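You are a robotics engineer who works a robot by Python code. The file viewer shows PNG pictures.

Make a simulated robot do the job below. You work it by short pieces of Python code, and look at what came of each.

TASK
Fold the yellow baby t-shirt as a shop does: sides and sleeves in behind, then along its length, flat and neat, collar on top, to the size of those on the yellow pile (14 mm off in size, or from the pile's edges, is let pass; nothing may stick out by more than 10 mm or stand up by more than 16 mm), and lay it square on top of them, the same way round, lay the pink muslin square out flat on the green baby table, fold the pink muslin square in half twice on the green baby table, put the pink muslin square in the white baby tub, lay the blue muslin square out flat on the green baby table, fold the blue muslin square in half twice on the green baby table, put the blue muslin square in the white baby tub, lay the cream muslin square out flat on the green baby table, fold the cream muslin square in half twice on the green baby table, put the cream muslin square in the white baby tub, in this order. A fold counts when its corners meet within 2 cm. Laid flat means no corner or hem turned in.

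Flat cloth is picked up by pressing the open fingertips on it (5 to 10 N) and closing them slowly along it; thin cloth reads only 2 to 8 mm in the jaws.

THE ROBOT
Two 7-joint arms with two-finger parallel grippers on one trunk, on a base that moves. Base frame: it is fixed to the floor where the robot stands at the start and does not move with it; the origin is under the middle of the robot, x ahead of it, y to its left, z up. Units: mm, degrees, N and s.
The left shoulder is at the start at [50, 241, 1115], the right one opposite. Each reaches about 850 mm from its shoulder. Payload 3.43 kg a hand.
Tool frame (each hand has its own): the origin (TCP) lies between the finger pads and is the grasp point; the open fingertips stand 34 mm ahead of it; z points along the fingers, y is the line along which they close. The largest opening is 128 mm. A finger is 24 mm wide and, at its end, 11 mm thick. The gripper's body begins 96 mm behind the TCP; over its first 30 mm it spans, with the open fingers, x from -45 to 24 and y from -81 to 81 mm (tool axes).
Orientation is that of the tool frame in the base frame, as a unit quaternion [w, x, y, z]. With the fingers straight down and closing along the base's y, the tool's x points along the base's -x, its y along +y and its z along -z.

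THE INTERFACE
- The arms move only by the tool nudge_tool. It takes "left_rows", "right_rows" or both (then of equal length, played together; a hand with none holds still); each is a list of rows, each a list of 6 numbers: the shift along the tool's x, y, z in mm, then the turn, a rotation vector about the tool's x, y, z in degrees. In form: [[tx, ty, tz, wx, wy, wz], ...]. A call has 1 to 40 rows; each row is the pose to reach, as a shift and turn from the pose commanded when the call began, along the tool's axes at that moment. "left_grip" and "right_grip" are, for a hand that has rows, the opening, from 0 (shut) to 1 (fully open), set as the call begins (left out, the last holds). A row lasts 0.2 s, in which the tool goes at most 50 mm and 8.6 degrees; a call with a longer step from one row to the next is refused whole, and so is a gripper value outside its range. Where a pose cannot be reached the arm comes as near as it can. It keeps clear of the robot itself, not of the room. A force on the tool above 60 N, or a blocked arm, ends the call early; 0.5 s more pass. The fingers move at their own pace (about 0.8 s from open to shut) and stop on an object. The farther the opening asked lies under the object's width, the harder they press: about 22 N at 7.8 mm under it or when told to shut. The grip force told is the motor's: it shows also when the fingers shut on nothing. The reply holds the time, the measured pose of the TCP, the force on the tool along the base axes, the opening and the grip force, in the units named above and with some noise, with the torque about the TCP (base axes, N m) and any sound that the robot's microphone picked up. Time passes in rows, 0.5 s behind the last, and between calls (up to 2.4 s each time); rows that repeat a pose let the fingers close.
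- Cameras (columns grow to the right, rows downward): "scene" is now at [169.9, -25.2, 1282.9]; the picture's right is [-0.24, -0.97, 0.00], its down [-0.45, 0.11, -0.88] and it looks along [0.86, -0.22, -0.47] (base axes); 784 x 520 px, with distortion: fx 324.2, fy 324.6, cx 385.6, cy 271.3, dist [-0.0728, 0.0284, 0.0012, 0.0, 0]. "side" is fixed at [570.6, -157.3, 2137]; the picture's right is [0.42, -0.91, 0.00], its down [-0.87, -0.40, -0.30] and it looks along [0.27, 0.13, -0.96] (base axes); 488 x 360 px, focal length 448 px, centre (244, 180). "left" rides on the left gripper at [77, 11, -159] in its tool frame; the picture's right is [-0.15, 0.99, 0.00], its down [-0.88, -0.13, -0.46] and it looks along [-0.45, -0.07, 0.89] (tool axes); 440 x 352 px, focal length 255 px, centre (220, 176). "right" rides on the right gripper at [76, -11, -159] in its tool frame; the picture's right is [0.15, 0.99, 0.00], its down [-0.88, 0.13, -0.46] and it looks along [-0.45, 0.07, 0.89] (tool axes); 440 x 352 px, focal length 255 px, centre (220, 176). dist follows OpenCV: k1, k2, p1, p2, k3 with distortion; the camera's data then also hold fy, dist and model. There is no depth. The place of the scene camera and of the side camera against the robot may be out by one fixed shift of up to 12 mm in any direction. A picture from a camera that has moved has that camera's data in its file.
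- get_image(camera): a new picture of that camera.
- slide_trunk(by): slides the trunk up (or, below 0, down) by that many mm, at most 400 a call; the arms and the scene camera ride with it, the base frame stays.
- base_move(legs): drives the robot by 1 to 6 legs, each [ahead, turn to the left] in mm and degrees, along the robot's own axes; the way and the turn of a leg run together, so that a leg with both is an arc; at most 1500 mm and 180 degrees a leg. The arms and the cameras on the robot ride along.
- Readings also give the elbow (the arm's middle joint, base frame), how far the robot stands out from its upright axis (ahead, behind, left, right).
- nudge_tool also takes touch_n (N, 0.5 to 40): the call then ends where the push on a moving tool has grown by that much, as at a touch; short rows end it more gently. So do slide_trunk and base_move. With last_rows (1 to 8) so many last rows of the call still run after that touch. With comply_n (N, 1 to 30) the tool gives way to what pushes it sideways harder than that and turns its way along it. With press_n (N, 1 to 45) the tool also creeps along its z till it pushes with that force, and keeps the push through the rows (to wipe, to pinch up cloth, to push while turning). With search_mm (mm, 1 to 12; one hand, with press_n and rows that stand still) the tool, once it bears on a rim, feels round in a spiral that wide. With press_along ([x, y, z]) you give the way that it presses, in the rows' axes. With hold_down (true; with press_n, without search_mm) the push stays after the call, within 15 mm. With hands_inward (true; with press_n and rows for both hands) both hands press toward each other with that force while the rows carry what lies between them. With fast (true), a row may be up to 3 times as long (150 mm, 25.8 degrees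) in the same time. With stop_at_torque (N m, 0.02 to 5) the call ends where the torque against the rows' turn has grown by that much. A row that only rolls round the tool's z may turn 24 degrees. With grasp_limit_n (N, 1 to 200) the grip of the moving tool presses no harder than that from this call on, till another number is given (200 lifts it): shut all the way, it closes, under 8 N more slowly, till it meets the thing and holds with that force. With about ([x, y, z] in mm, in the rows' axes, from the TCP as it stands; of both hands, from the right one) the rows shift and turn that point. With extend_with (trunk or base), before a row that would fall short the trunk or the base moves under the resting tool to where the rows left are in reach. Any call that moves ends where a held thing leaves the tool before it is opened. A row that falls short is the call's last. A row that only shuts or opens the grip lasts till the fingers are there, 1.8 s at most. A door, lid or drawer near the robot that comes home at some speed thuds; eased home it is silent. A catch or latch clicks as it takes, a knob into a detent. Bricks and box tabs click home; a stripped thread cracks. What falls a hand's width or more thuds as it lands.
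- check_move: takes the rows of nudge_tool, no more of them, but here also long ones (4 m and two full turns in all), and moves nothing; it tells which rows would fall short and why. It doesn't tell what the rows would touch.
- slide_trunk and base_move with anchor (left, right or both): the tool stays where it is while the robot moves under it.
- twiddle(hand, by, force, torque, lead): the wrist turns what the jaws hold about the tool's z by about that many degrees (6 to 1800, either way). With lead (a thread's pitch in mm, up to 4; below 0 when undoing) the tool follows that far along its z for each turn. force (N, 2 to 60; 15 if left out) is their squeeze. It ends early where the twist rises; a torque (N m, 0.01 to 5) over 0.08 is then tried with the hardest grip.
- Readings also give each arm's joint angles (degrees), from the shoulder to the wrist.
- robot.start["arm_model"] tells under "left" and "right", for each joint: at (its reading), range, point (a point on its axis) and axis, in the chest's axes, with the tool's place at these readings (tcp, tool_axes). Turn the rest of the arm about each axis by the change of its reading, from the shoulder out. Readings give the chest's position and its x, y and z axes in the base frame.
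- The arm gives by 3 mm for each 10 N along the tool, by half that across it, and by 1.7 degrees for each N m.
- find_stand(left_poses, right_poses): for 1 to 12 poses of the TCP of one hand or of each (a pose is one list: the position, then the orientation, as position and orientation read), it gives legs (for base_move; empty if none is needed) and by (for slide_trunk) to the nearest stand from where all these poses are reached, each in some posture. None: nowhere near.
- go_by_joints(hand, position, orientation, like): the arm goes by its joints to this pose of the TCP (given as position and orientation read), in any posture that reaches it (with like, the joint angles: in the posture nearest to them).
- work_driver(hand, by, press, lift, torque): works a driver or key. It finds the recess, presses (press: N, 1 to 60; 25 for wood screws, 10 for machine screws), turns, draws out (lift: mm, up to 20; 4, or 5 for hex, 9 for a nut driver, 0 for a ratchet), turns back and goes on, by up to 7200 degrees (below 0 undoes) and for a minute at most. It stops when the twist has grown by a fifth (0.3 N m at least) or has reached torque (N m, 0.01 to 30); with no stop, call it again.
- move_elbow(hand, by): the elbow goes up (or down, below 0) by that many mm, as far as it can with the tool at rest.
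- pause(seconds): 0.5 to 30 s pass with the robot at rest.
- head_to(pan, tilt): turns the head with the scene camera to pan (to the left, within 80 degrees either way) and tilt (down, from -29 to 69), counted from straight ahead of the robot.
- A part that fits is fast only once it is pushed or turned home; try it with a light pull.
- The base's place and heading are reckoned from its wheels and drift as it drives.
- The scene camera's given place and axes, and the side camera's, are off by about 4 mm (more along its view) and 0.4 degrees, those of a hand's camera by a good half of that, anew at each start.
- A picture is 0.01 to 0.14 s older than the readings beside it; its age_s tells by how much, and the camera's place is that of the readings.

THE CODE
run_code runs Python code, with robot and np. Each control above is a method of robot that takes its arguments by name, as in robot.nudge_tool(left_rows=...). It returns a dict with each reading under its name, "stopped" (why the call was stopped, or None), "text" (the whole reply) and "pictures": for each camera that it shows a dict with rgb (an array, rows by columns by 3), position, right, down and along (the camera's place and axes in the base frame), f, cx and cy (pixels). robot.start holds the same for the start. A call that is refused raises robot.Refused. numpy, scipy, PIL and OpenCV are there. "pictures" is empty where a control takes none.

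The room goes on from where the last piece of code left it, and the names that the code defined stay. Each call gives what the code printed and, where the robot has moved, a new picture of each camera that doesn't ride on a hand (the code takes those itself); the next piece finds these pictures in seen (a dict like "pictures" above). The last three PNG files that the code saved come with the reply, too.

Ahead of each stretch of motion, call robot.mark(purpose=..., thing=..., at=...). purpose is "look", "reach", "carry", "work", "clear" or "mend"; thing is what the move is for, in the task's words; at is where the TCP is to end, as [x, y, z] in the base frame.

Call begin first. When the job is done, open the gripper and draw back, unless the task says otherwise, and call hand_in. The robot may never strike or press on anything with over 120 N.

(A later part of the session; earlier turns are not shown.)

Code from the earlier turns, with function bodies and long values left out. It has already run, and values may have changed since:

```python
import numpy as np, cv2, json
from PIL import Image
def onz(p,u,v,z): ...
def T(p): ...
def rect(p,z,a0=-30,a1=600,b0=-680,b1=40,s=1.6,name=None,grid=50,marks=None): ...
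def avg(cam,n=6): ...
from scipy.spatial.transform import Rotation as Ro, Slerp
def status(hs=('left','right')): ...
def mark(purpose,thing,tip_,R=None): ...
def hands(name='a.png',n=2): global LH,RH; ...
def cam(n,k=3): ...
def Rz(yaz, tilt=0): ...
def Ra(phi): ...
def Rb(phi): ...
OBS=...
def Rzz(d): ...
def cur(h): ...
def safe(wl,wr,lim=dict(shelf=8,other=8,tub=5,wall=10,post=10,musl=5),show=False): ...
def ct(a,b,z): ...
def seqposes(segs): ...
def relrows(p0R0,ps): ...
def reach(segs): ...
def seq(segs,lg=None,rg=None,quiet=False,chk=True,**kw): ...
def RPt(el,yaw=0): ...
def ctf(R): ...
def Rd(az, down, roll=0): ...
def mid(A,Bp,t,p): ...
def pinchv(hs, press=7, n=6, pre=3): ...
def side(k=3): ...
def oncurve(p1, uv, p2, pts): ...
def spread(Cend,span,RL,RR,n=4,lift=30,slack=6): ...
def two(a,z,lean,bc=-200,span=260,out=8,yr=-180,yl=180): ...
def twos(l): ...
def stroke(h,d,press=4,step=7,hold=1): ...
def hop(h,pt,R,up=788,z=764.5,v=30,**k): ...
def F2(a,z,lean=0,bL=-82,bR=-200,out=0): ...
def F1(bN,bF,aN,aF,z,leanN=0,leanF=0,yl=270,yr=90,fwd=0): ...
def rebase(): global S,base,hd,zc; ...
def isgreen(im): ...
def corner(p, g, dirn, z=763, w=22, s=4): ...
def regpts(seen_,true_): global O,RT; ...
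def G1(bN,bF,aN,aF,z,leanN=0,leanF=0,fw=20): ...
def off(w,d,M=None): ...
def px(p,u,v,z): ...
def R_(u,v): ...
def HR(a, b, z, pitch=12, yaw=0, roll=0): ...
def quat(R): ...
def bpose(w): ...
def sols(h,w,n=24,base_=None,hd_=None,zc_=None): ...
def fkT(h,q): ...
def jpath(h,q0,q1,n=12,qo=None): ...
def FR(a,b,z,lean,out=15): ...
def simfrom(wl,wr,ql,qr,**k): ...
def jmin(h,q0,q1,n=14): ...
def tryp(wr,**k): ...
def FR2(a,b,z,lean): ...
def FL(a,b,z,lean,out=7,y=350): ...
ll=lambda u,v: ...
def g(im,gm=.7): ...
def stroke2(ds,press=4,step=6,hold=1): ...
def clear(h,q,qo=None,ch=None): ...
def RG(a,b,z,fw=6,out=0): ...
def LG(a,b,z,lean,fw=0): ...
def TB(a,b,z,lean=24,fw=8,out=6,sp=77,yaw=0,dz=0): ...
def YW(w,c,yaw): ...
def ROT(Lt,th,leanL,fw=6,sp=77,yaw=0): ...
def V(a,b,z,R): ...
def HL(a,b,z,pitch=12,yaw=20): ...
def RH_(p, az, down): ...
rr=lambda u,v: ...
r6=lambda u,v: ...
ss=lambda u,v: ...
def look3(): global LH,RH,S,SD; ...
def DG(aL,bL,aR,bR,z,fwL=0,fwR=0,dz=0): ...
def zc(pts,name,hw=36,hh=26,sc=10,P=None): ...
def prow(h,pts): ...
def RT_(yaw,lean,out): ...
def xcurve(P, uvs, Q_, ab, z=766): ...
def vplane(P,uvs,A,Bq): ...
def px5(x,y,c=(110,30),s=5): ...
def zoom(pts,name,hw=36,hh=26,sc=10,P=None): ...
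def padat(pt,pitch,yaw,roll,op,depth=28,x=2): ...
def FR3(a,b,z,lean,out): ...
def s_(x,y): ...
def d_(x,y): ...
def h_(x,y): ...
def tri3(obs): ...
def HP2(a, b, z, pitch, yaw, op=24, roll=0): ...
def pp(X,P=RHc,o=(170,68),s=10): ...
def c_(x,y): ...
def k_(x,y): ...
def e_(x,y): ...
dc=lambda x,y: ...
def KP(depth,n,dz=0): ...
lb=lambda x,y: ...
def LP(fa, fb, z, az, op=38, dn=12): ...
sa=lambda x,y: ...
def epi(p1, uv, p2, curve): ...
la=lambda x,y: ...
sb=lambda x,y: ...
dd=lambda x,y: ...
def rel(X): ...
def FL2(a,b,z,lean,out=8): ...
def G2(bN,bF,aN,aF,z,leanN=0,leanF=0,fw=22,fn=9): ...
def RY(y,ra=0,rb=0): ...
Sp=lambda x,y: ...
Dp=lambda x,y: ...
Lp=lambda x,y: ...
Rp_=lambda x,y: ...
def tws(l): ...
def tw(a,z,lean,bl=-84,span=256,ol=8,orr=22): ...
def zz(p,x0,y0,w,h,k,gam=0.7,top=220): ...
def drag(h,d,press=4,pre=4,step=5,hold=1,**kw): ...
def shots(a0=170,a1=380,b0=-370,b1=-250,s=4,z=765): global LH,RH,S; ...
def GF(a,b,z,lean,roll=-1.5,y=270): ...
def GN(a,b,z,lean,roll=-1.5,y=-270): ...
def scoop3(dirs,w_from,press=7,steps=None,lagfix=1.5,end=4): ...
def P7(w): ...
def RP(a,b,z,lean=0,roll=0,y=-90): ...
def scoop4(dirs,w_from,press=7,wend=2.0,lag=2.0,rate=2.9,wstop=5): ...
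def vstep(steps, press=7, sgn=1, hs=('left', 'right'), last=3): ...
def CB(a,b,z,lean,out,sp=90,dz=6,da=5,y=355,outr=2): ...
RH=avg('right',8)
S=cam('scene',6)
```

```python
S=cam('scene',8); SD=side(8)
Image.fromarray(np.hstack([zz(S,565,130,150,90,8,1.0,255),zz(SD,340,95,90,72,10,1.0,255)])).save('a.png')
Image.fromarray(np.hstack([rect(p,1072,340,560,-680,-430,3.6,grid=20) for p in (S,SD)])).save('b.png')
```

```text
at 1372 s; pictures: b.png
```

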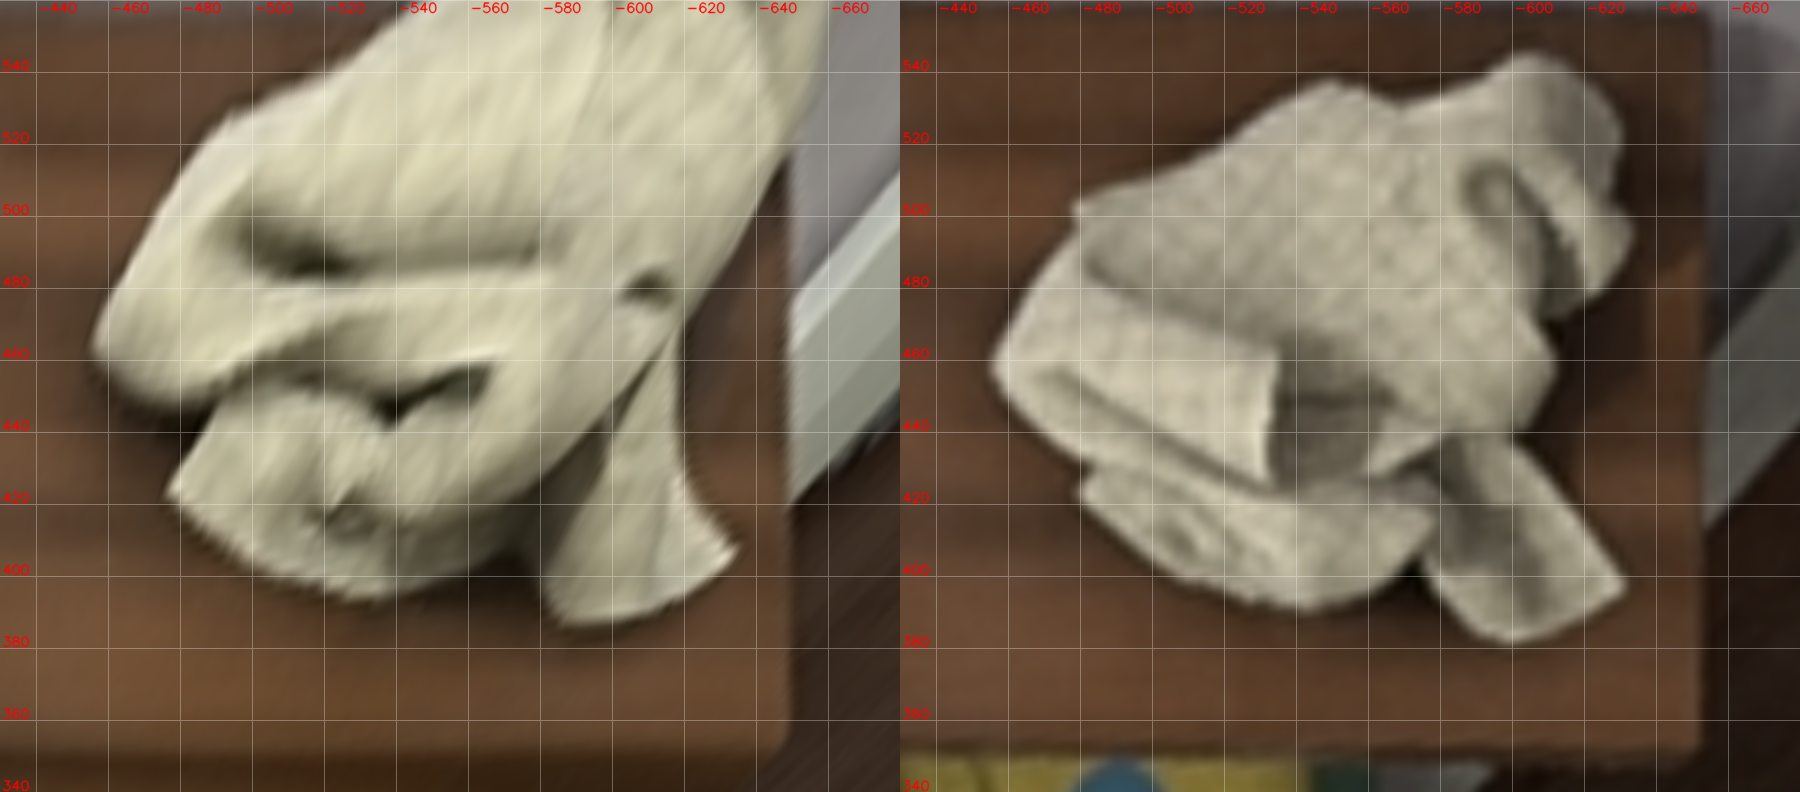

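```python
Image.fromarray(zz(S,565,130,150,80,12,1.3,255)).save('c.png')
Image.fromarray(zz(SD,340,95,90,80,13,1.3,255)).save('d.png')
print(tri3([(S,(695.5,193.5)),(SD,(417,161))]))
```

```text
(array([ 396.9, -629.2, 1074.9]), [1.3, 1.3])
at 1372 s; pictures: c.png, d.png
```

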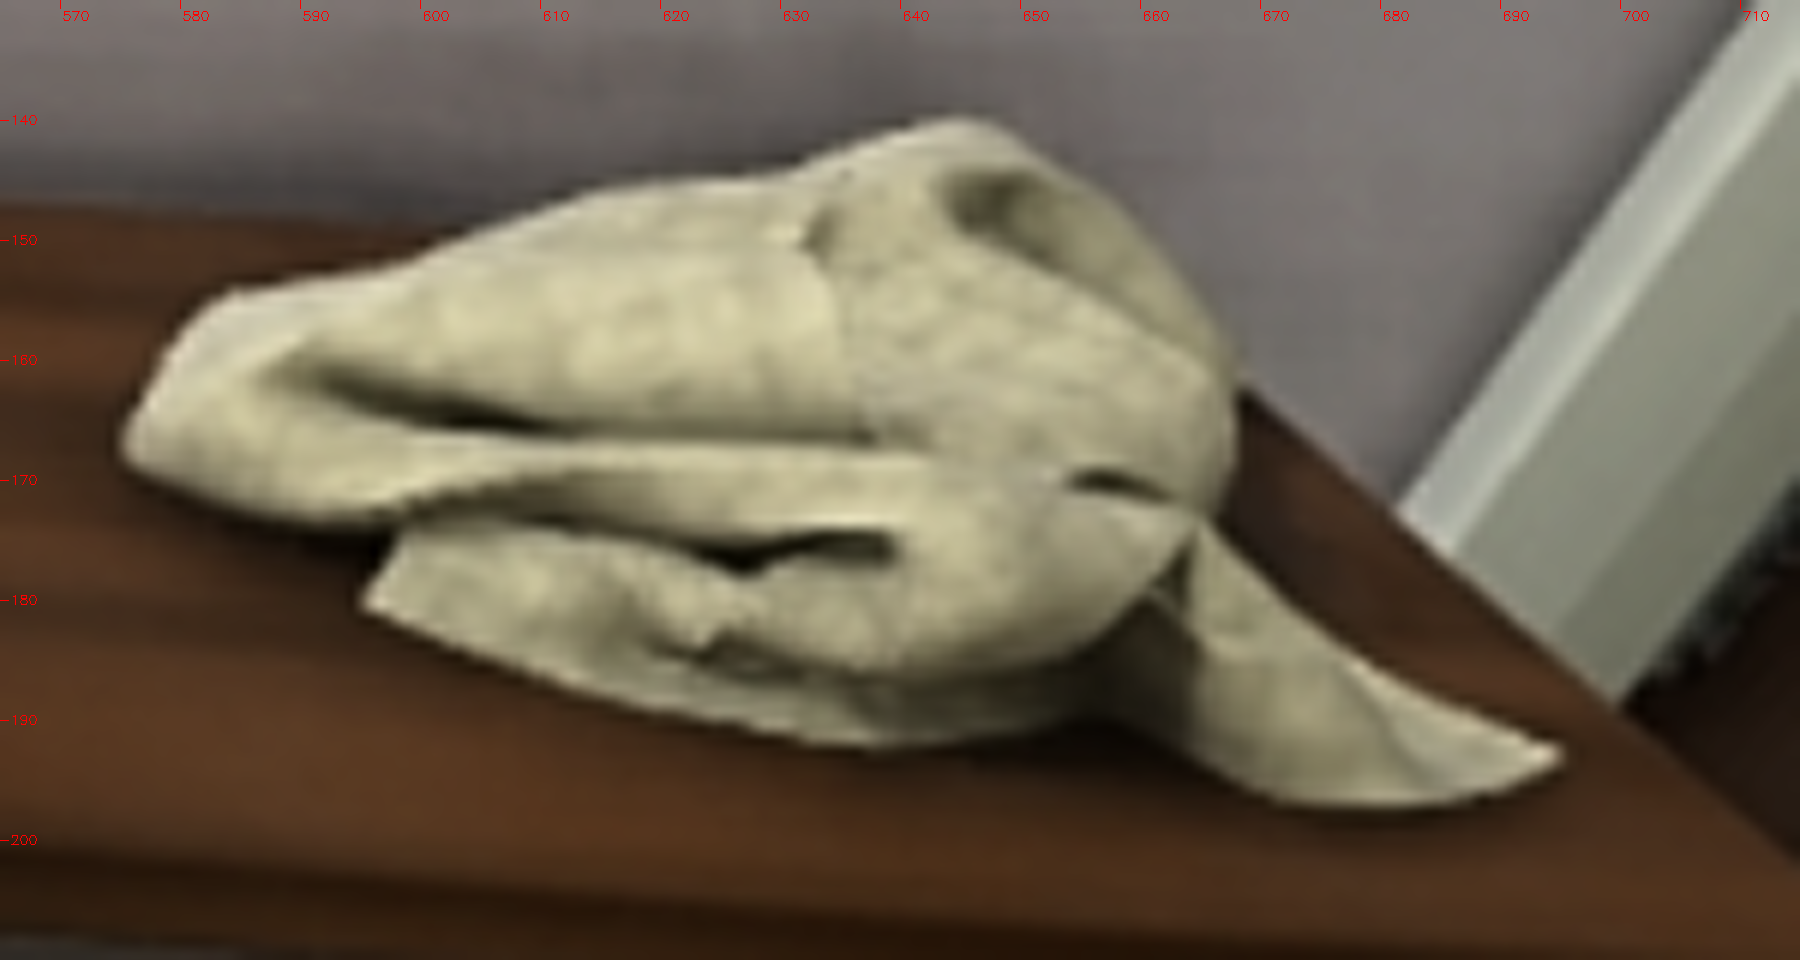

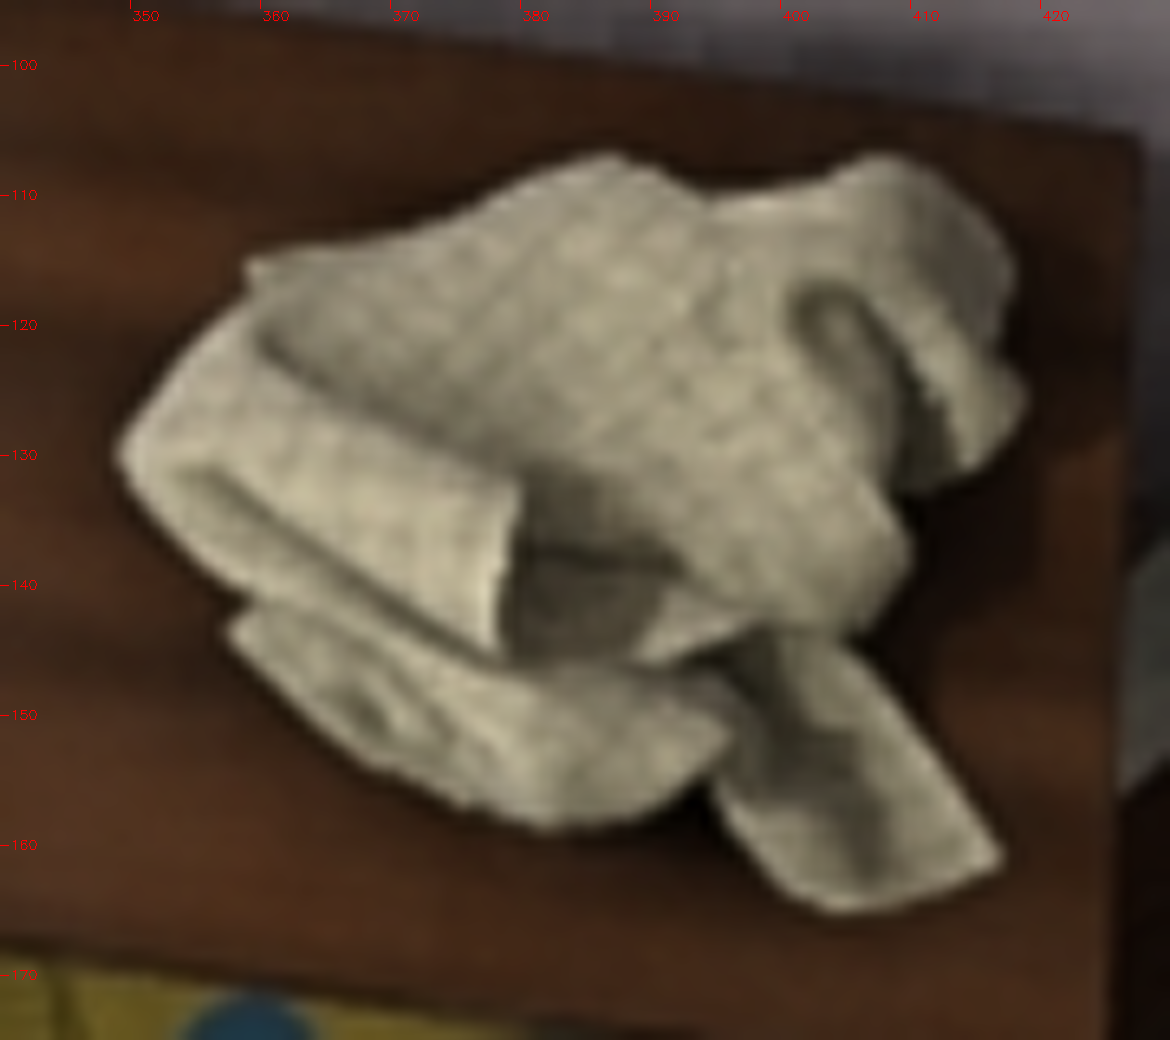

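```python
print('C2',tri3([(S,(631,150)),(SD,(379.7,132))]),'C2 low',tri3([(S,(638,166)),(SD,(378,145))]),'C3',tri3([(S,(595,180.3)),(SD,(357,143.5))]))
wr=[HR(150,-560,960,82,5),HR(230,-620,1085,70,20),HR(310,-655,1120,62,32),HP2(368,-644,1102,60,35,26)]
try: safe(None,wr,show=True)
except Exception as e: print(e)
print(reach([dict(right=wr+[HP2(400,-620,1074,p_,35,26) for p_ in (60,75,85)],v=30)]))
print(OBS)
```

```text
C2 (array([ 440.1, -520. , 1121.6]), [1.0, 1.0]) C2 low (array([ 409.6, -522.2, 1109.6]), [0.6, 0.6]) C3 (array([ 423.7, -477.4, 1072. ]), [1.2, 1.2])
0 0.0 e 0.0 0.0 [  75   20  -82  107 -100   79  149] [ 54  85 -67 121  81 -81 -48] [157, 193, 50, 100, 362, 349, 195, 278]
0 1.0 e 0.0 0.0 [ 84  20 -92 107 -94  70 150] [  6 106 -11 123  97 -70 -58] [152, 185, 133, 137, 355, 349, 212, 309]
1 1.0 e 0.0 0.0 [ 84  20 -92 107 -94  70 150] [ 12 106  -1 101 108 -78 -93] [100, 133, 195, 137, 299, 349, 274, 392]
2 1.0 e 0.0 0.0 [ 84  20 -92 107 -94  70 150] [ -24  108   32   75  119  -77 -122] [61, 56, 195, 137, 224, 349, 286, 380]
3 1.0 e 0.0 0.0 [ 84  20 -92 107 -94  70 150] [ -46  118   44   59  128  -72 -131] [26, 0, 195, 137, 157, 349, 268, 363]
{'shelf': 26.0, 'musl': 0.0, 'tub': 50.0, 'table': 100.0, 'wall': 157.0, 'post': 349.0, 'pile': 195.0, 'other': 278.0}
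0 0.0 e 0.0 0.0 [  75   20  -82  107 -100   79  149] [ 54  85 -67 121  81 -81 -48] [157, 193, 50, 100, 362, 349, 195, 278]
0 1.0 e 0.0 0.0 [ 84  20 -92 107 -94  70 150] [  6 106 -11 123  97 -70 -58] [152, 185, 133, 137, 355, 349, 212, 309]
1 1.0 e 0.0 0.0 [ 84  20 -92 107 -94  70 150] [ 12 106  -1 101 108 -78 -93] [100, 133, 195, 137, 299, 349, 274, 392]
2 1.0 e 0.0 0.0 [ 84  20 -92 107 -94  70 150] [ -24  108   32   75  119  -77 -122] [61, 56, 195, 137, 224, 349, 286, 380]
3 1.0 e 0.0 0.0 [ 84  20 -92 107 -94  70 150] [ -46  118   44   59  128  -72 -131] [26, 0, 195, 137, 157, 349, 268, 363]
{'shelf': 26.0, 'musl': 0.0, 'tub': 50.0, 'table': 100.0, 'wall': 157.0, 'post': 349.0, 'pile': 195.0, 'other': 278.0}
clearance ['musl']
(22, 'right hand would fall short: row 21, 22 (row 21: the arm is stretched; short by 2.0 mm and 3.0 degrees; no clear posture reaches the last pose from here; it does with the base 100.0 mm ahead and 0.0 to the left; it does with the tool turned by [2.0, -15.0, -1.0] degrees about the base axes; with extend_with the robot looks for a place from which the rows are in reach)')
{'shelf': ((350, -648, 1048), (560, -6, 1072)), 'musl': ((385, -640, 1070), (560, -255, 1125)), 'tub': ((52, -620, 762), (290, -392, 827)), 'table': ((0, -648, 700), (560, -6, 762)), 'wall': ((555, -3000, 0), (900, 3000, 3000)), 'post': ((530, -45, 762), (560, -6, 1050)), 'pile': ((338, -612, 762), (500, -428, 832))}
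at 1372 s; pictures: scene, side
```

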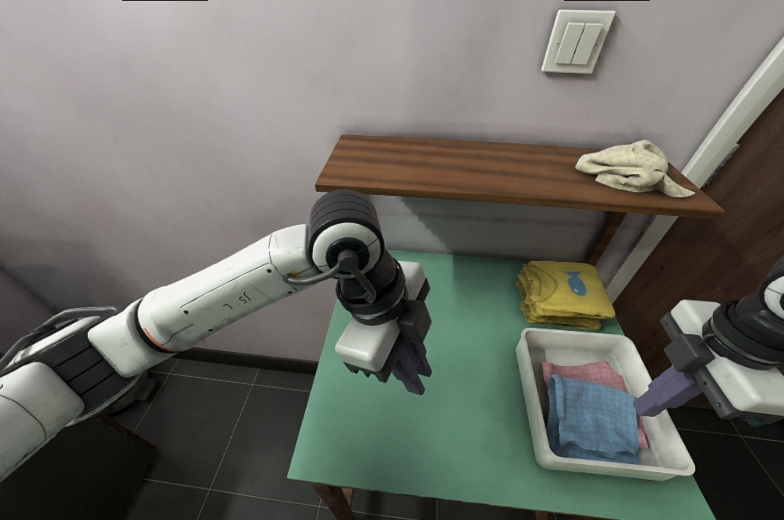

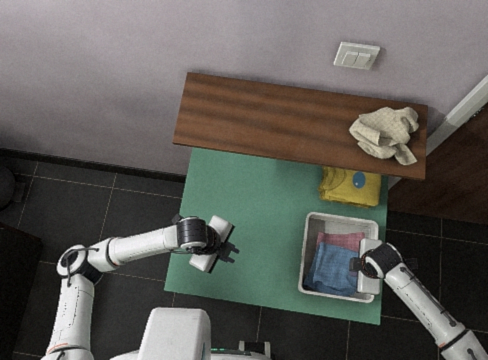

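```python
RS=Rzz(-8)@Rb(30)@Rz(-90,0)
wr=[V(150,-560,960,Rb(8)@Rz(-160,0)),V(215,-595,1085,Rb(18)@Rz(-128,0)),V(310,-615,1135,Rzz(-5)@Rb(27)@Rz(-100,0)),V(385,-622,1108,RS)]
try: safe(None,wr,lim=dict(shelf=8,other=8,tub=5,wall=10),show=True)
except Exception as e: print(e)
print(reach([dict(right=wr+[V(402,-622,1075,RS)],v=30)]))
```

```text
0 0.0 e 0.0 0.0 [  75   20  -82  107 -100   79  149] [ 54  85 -67 121  81 -81 -48] [157, 193, 50, 100, 362, 349, 195, 278]
0 1.0 e 0.0 0.0 [ 84  20 -92 107 -94  70 150] [ 13  98 -13 123  91 -79 -72] [150, 183, 133, 137, 353, 349, 211, 302]
1 1.0 e 0.0 0.0 [ 84  20 -92 107 -94  70 150] [   8  109    4  110  104  -78 -115] [116, 149, 195, 137, 304, 349, 279, 357]
2 1.0 e 0.0 0.0 [ 84  20 -92 107 -94  70 150] [ -18  113   30   94  101  -74 -143] [74, 62, 195, 137, 230, 349, 300, 381]
3 1.0 e 0.0 0.0 [ 84  20 -92 107 -94  70 150] [ -36  120   37   82  101  -63 -153] [30, 0, 195, 137, 157, 349, 270, 366]
{'shelf': 30.0, 'musl': 0.0, 'tub': 50.0, 'table': 100.0, 'wall': 157.0, 'post': 349.0, 'pile': 194.0, 'other': 278.0}
(19, 'every row is in reach')
at 1372 s; pictures: scene, side
```

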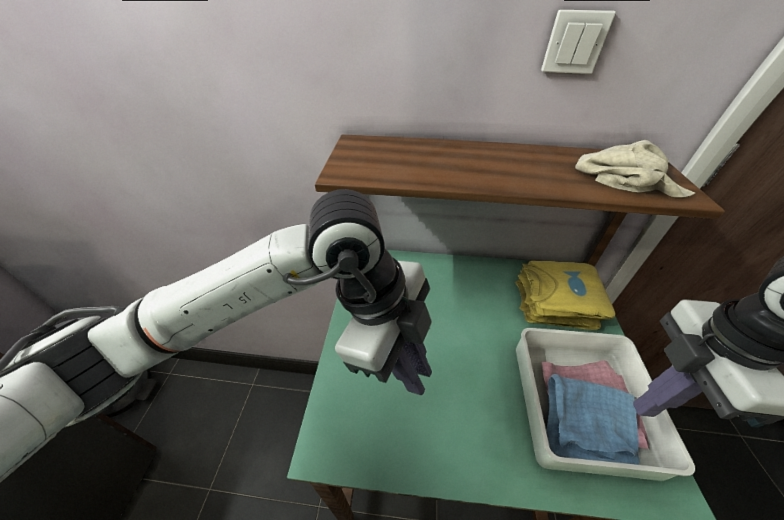

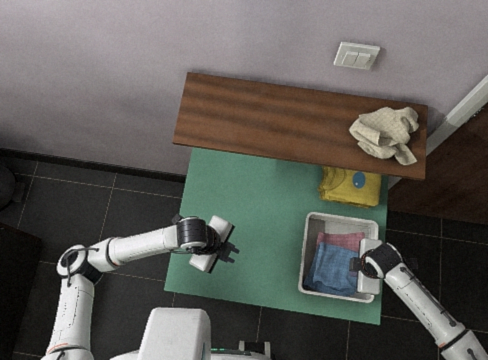

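```python
mark('reach','cream muslin square',(402,-622,1075),RS)
seq([dict(right=wr[:3],v=32),dict(right=[V(378,-622,1110,RS)],v=20)],rg=30)
RH=avg('right',8); S=cam('scene',6)
Image.fromarray(cv2.resize(RH['rgb'],None,fx=3.5,fy=3.5,interpolation=cv2.INTER_CUBIC)).save('a.png')
rect(RH,1073,350,470,-670,-540,7,'b.png',grid=10)
```

```text
t 1376.0 rows 20
right tip [ 379.7 -623.8 1108.1] z [0.48, -0.06, -0.87] w 30.0 gf 0.1 F [-1.1 -1.2 -1.7] q [109.0, 68.0, -90.0, 82.0, 81.0, -82.0, -153.0] el [ -25. -687. 1250.]
at 1376 s; pictures: scene, side, a.png, b.png
```

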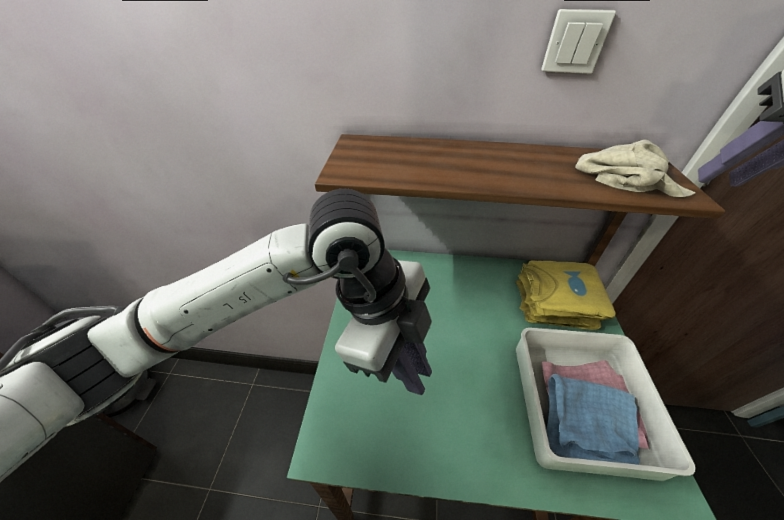

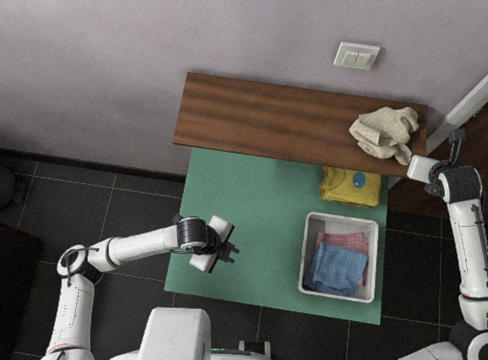

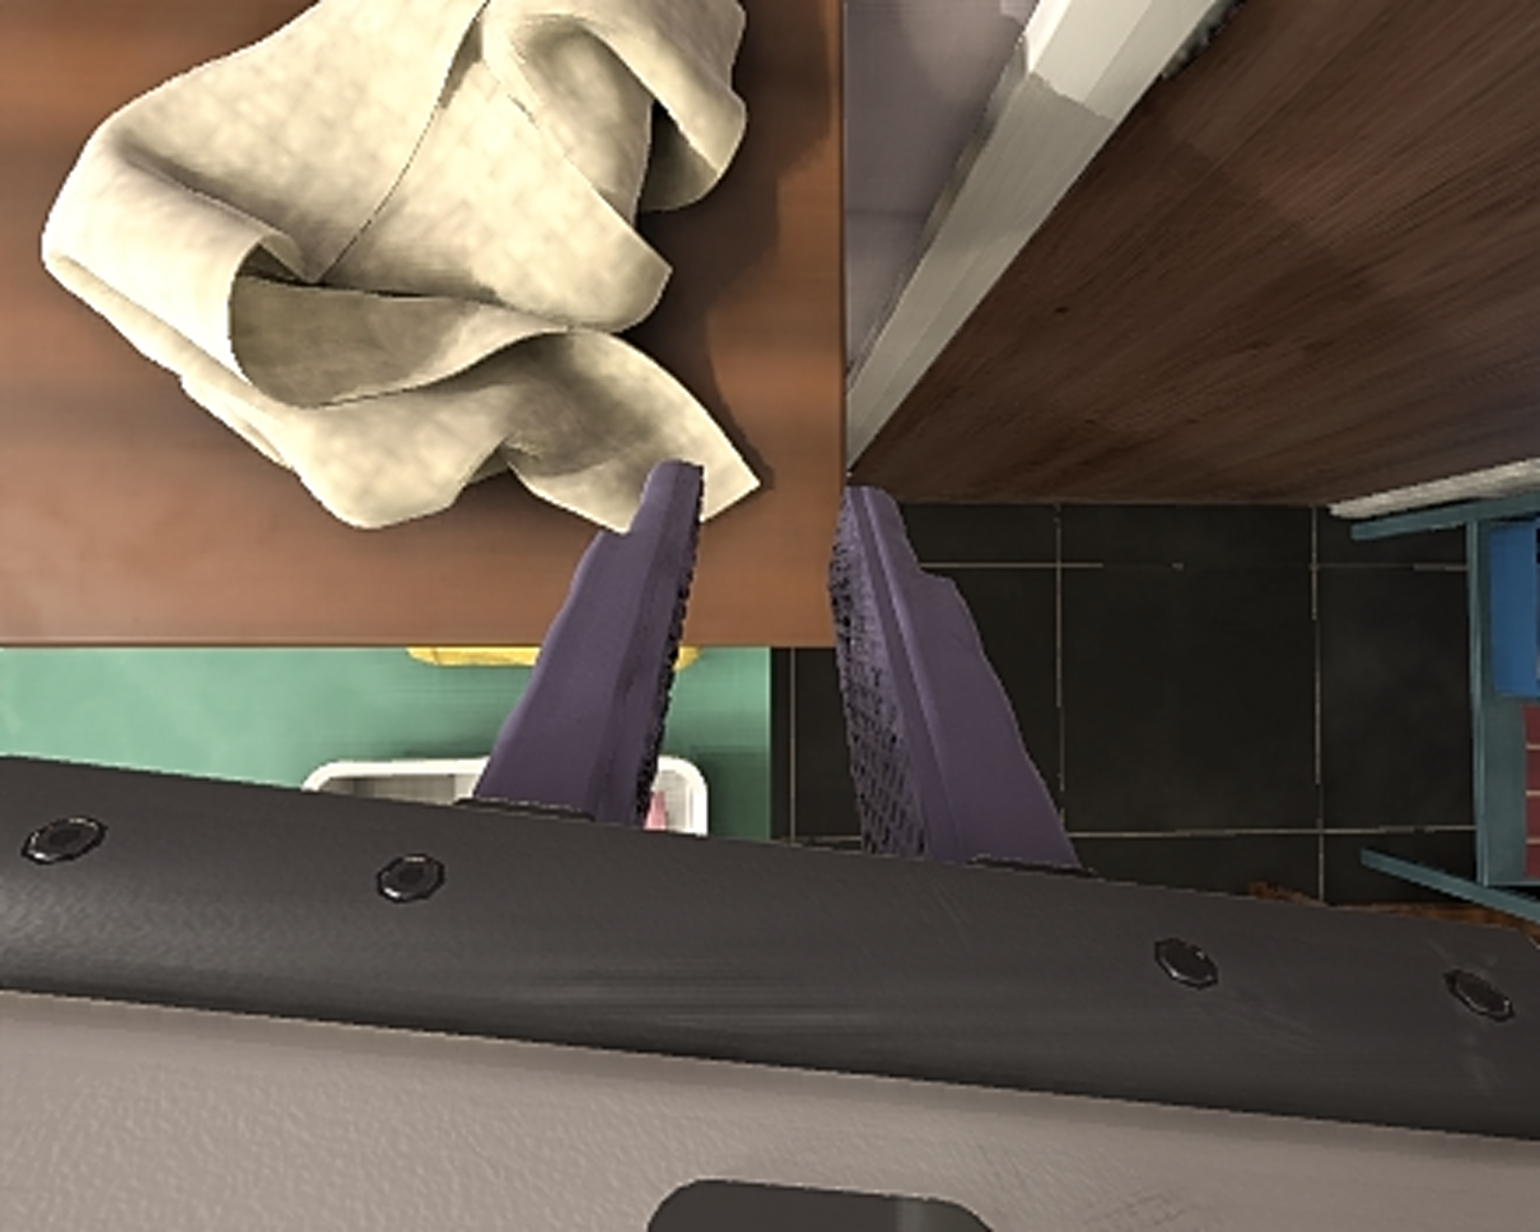

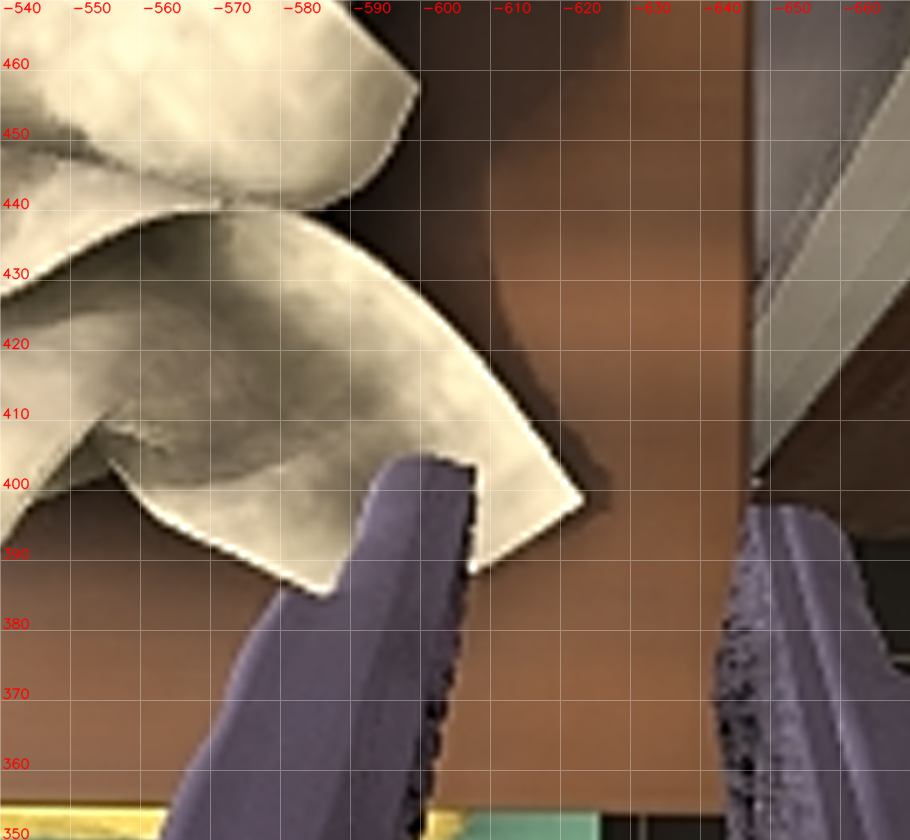

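```python
RS2=Ra(0.8)@RS
seq([dict(right=[V(396,-616,1092,RS2),V(402,-615.5,1079,RS2)],v=10)],quiet=True)
status(['right'])
pinchv(('right',),press=7,n=6,pre=4)
RH=avg('right',6)
Image.fromarray(zz(RH,130,70,170,130,8,1.0,255)).save('a.png')
```

```text
right tip [ 402.  -615.2 1079. ] z [0.5, -0.06, -0.86] w 30.0 gf 0.0 F [-0.7 -1.2 -1.5] q [105.0, 66.0, -91.0, 80.0, 80.0, -76.0, -151.0] el [ -13. -681. 1242.]
pressed [([402.2, -614.8, 1076.6], 7.3)]
t 1380.4
right tip [ 403.3 -610.2 1076.9] z [0.51, -0.05, -0.86] w 1.6 gf 22.0 F [1.1 3.5 6.8] q [104.0, 67.0, -91.0, 81.0, 80.0, -75.0, -151.0] el [ -16. -682. 1240.]
at 1380 s; pictures: scene, side, a.png
```

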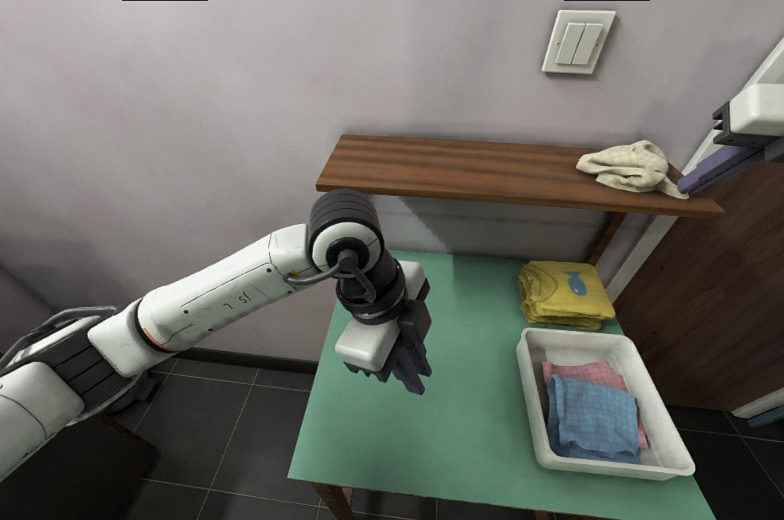

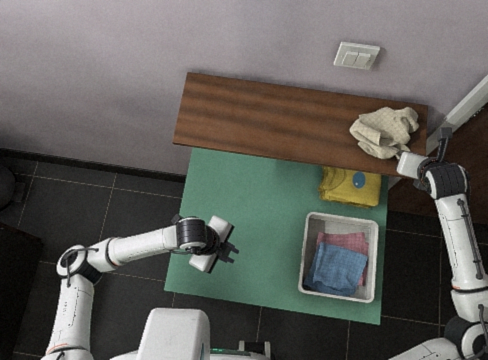

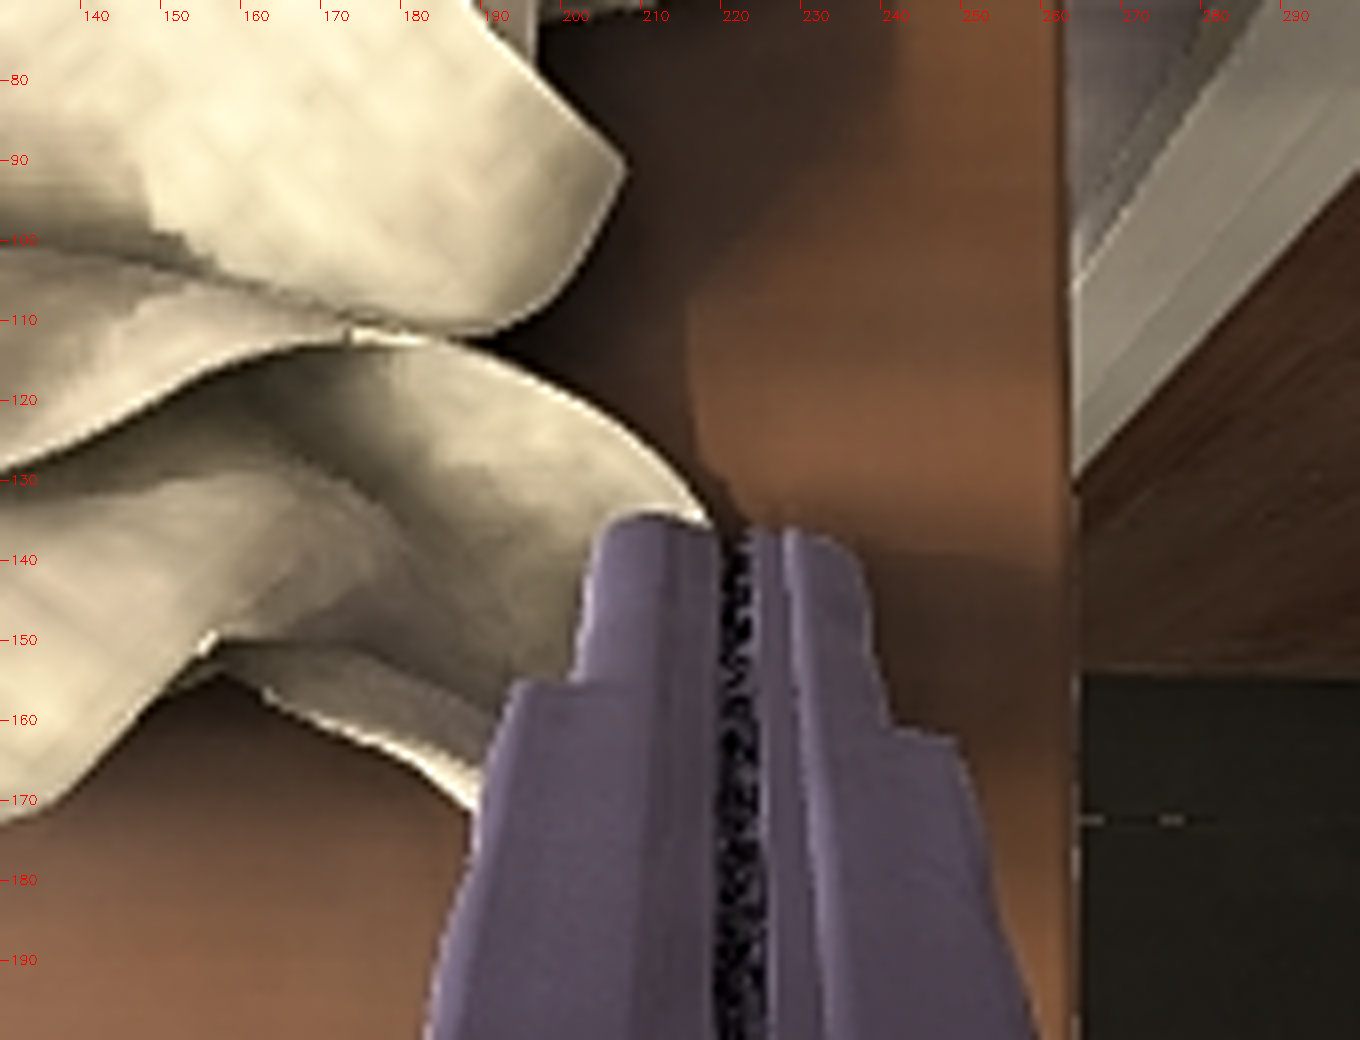

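```python
mark('carry','cream muslin square',(195,-260,1130),HR(0,0,0,70,5)[1])
wr=[V(400,-606,1100,RS2),V(398,-575,1160,Rzz(0)@Rb(32)@Rz(-110,0)),V(400,-490,1205,Rzz(12)@Rb(34)@Rz(-140,0)),HR(400,-390,1220,55,28)]
try: safe(None,wr,lim=dict(other=8,tub=5,wall=10),show=True)
except Exception as e: print(e)
print(reach([dict(right=wr+[HR(270,-300,1235,62,20),HR(150,-262,1215,68,10)],v=30)]))
seq([dict(right=wr[:1],v=10),dict(right=wr[1:2],v=18)])
RH=avg('right',6)
Image.fromarray(zz(RH,100,20,240,200,6,1.0,255)).save('a.png')
```

```text
0 0.0 e 0.0 0.0 [  74   20  -81  107 -100   79  149] [  99   67  -84   81   78  -77 -151] [0, 0, 195, 138, 139, 349, 239, 356]
0 1.0 e 0.0 0.0 [ 84  20 -92 107 -93  69 150] [ 104   65  -86   79   79  -81 -152] [22, 0, 195, 138, 142, 349, 262, 355]
1 1.0 e 0.0 0.0 [ 84  20 -92 107 -93  69 150] [ 110   62  -85   79   83  -85 -138] [78, 26, 195, 138, 142, 349, 305, 355]
2 1.0 e 0.0 0.0 [ 84  20 -92 107 -93  69 150] [ 114   56  -84   79   88  -85 -112] [120, 67, 195, 138, 137, 349, 305, 347]
3 1.0 e 0.0 0.0 [ 84  20 -92 107 -93  69 150] [113  47 -82  76  94 -84 -80] [137, 84, 195, 138, 135, 349, 305, 309]
{'shelf': 0.0, 'musl': 0.0, 'tub': 195.0, 'table': 138.0, 'wall': 135.0, 'post': 349.0, 'pile': 239.0, 'other': 309.0}
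(23, 'every row is in reach')
right off by 5.0
t 1383.0 rows 11
right tip [ 398.3 -579.1 1156.7] z [0.52, -0.01, -0.85] w 1.6 gf 22.0 F [-0.4 -1.2 -2.4] q [110.0, 62.0, -85.0, 78.0, 83.0, -85.0, -139.0] el [   0. -668. 1264.]
at 1383 s; pictures: scene, side, a.png
```

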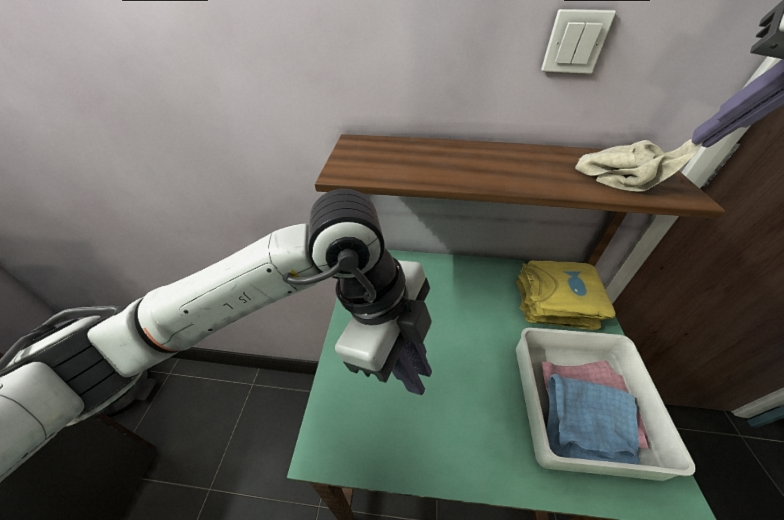

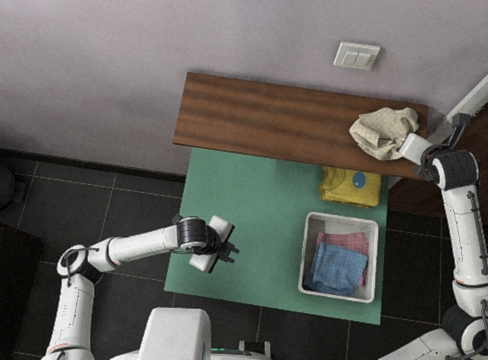

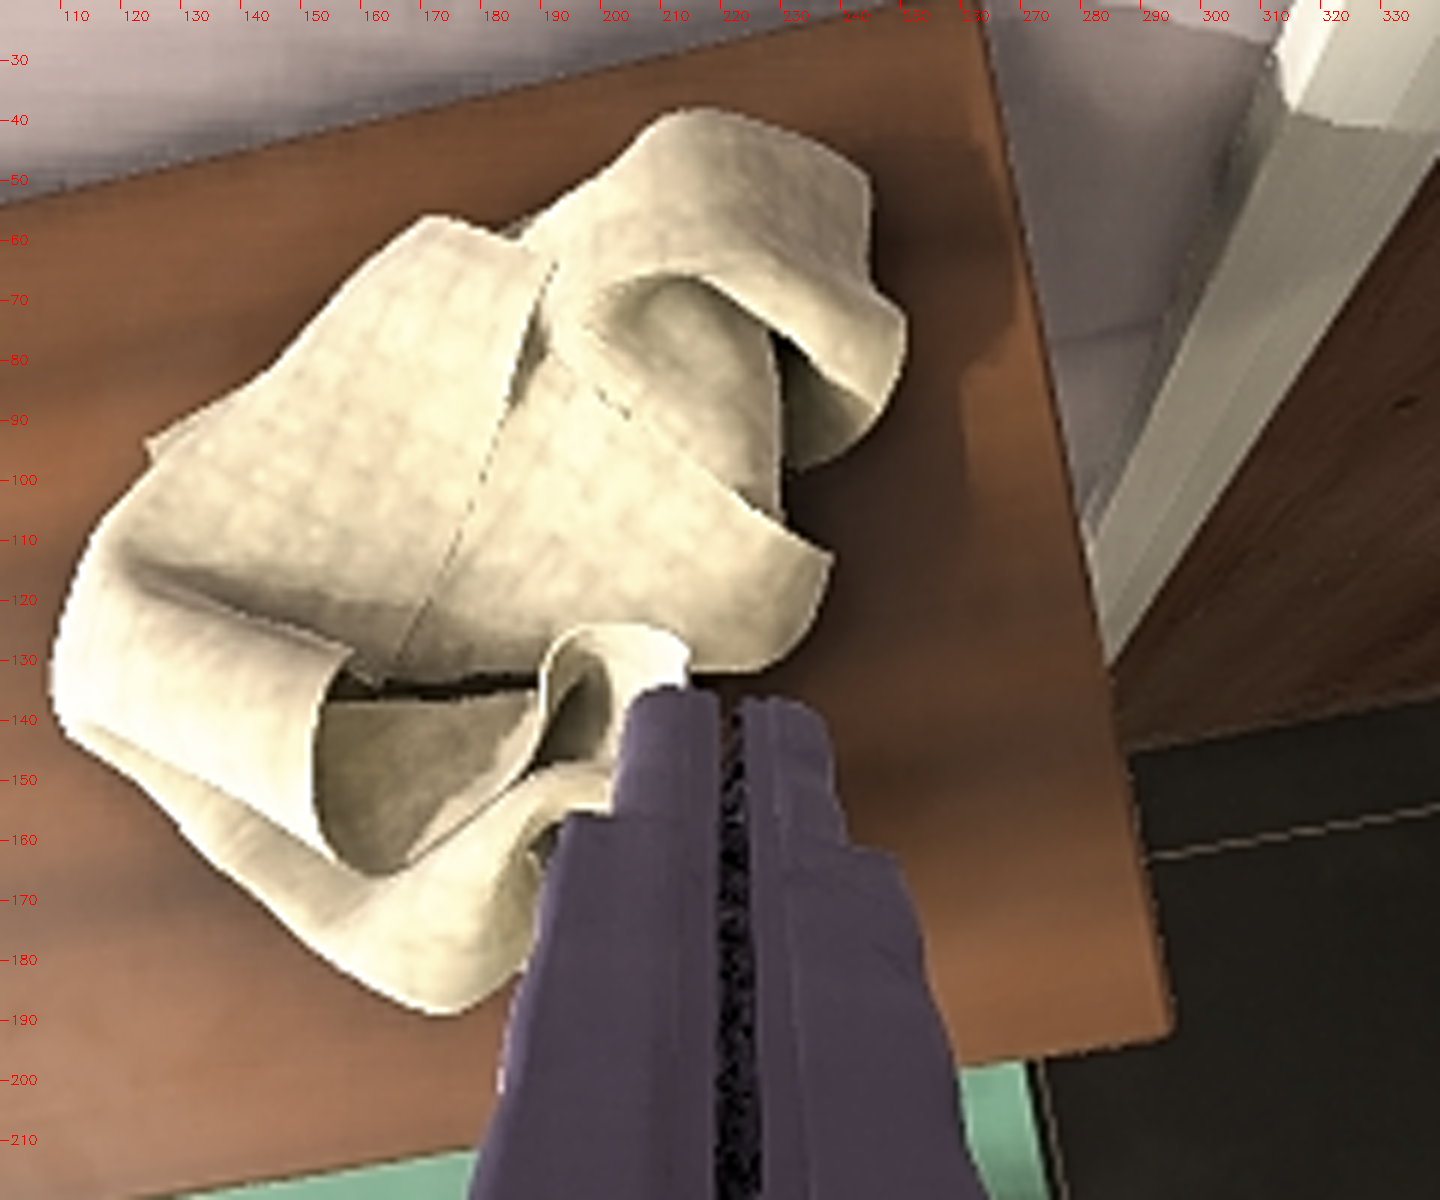

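```python
wr=[V(400,-490,1205,Rzz(12)@Rb(34)@Rz(-140,0)),HR(400,-370,1220,55,28),HR(275,-295,1237,62,20),HR(165,-262,1220,68,10)]
L0=cur('left'); L1=V(110,-95,940,Rd(-80,15))
wl=[mid(L0,L1,t,L0[0]*(1-t)+L1[0]*t) for t in (.3,.6,.85,1)]
print(np.degrees(Ro.from_matrix(L0[1].T@L1[1]).magnitude()))
try: safe(wl,wr,lim=dict(other=8,tub=5,wall=10,shelf=8),show=True)
except Exception as e: print(e)
print(reach([dict(left=wl,right=wr,v=30)]))
```

```text
155.47056541252246
0 0.0 e 0.0 0.0 [ 79  20 -87 107 -97  74 150] [ 110   62  -86   78   83  -85 -139] [75, 23, 195, 137, 141, 349, 304, 354]
0 1.0 e 0.0 0.0 [  65   35  -81  132 -129   73  121] [ 114   56  -84   79   88  -85 -112] [120, 67, 226, 142, 137, 383, 337, 351]
1 1.0 e 0.0 0.0 [  20   50  -47  138 -135   49   51] [113  45 -82  77  94 -83 -78] [137, 84, 261, 145, 135, 376, 373, 399]
2 1.0 e 0.0 0.0 [ 25  64 -55 125 -69  24 -44] [128  41 -89  96 102 -91 -46] [179, 151, 294, 156, 259, 389, 398, 359]
3 1.0 e 0.0 0.0 [ 17  57 -40 113 -54  46 -80] [135  36 -90 109 113 -96 -19] [205, 224, 313, 166, 370, 377, 410, 306]
{'shelf': 75.0, 'musl': 23.0, 'tub': 195.0, 'table': 137.0, 'wall': 135.0, 'post': 349.0, 'pile': 304.0, 'other': 306.0}
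(25, 'every row is in reach')
at 1383 s; pictures: scene, side
```

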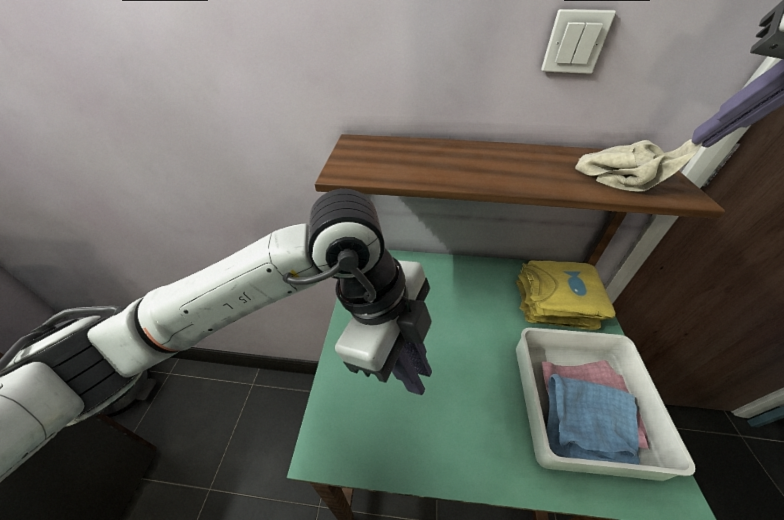

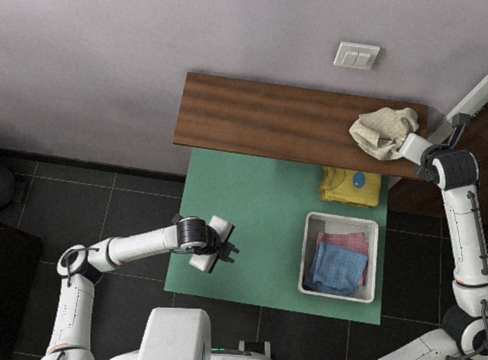

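```python
seq([dict(left=wl,right=wr,v=22)],lg=30)
hands('a.png')
```

```text
t 1389.0 rows 28
left tip [109.9 -94.4 939.5] z [0.16, -0.95, -0.25] w 29.6 gf 0.0 F [ 0.8 -0.2  1.7] q [98.0, 56.0, -142.0, 112.0, -151.0, -36.0, 32.0] el [ -75.  326. 1218.]
right tip [ 164.6 -261.7 1219.3] z [0.37, 0.06, -0.93] w 1.6 gf 21.7 F [ 0.2 -1.8 -2.6] q [126.0, 35.0, -79.0, 109.0, 108.0, -102.0, -16.0] el [  47. -560. 1368.]
at 1389 s; pictures: scene, side, a.png
```

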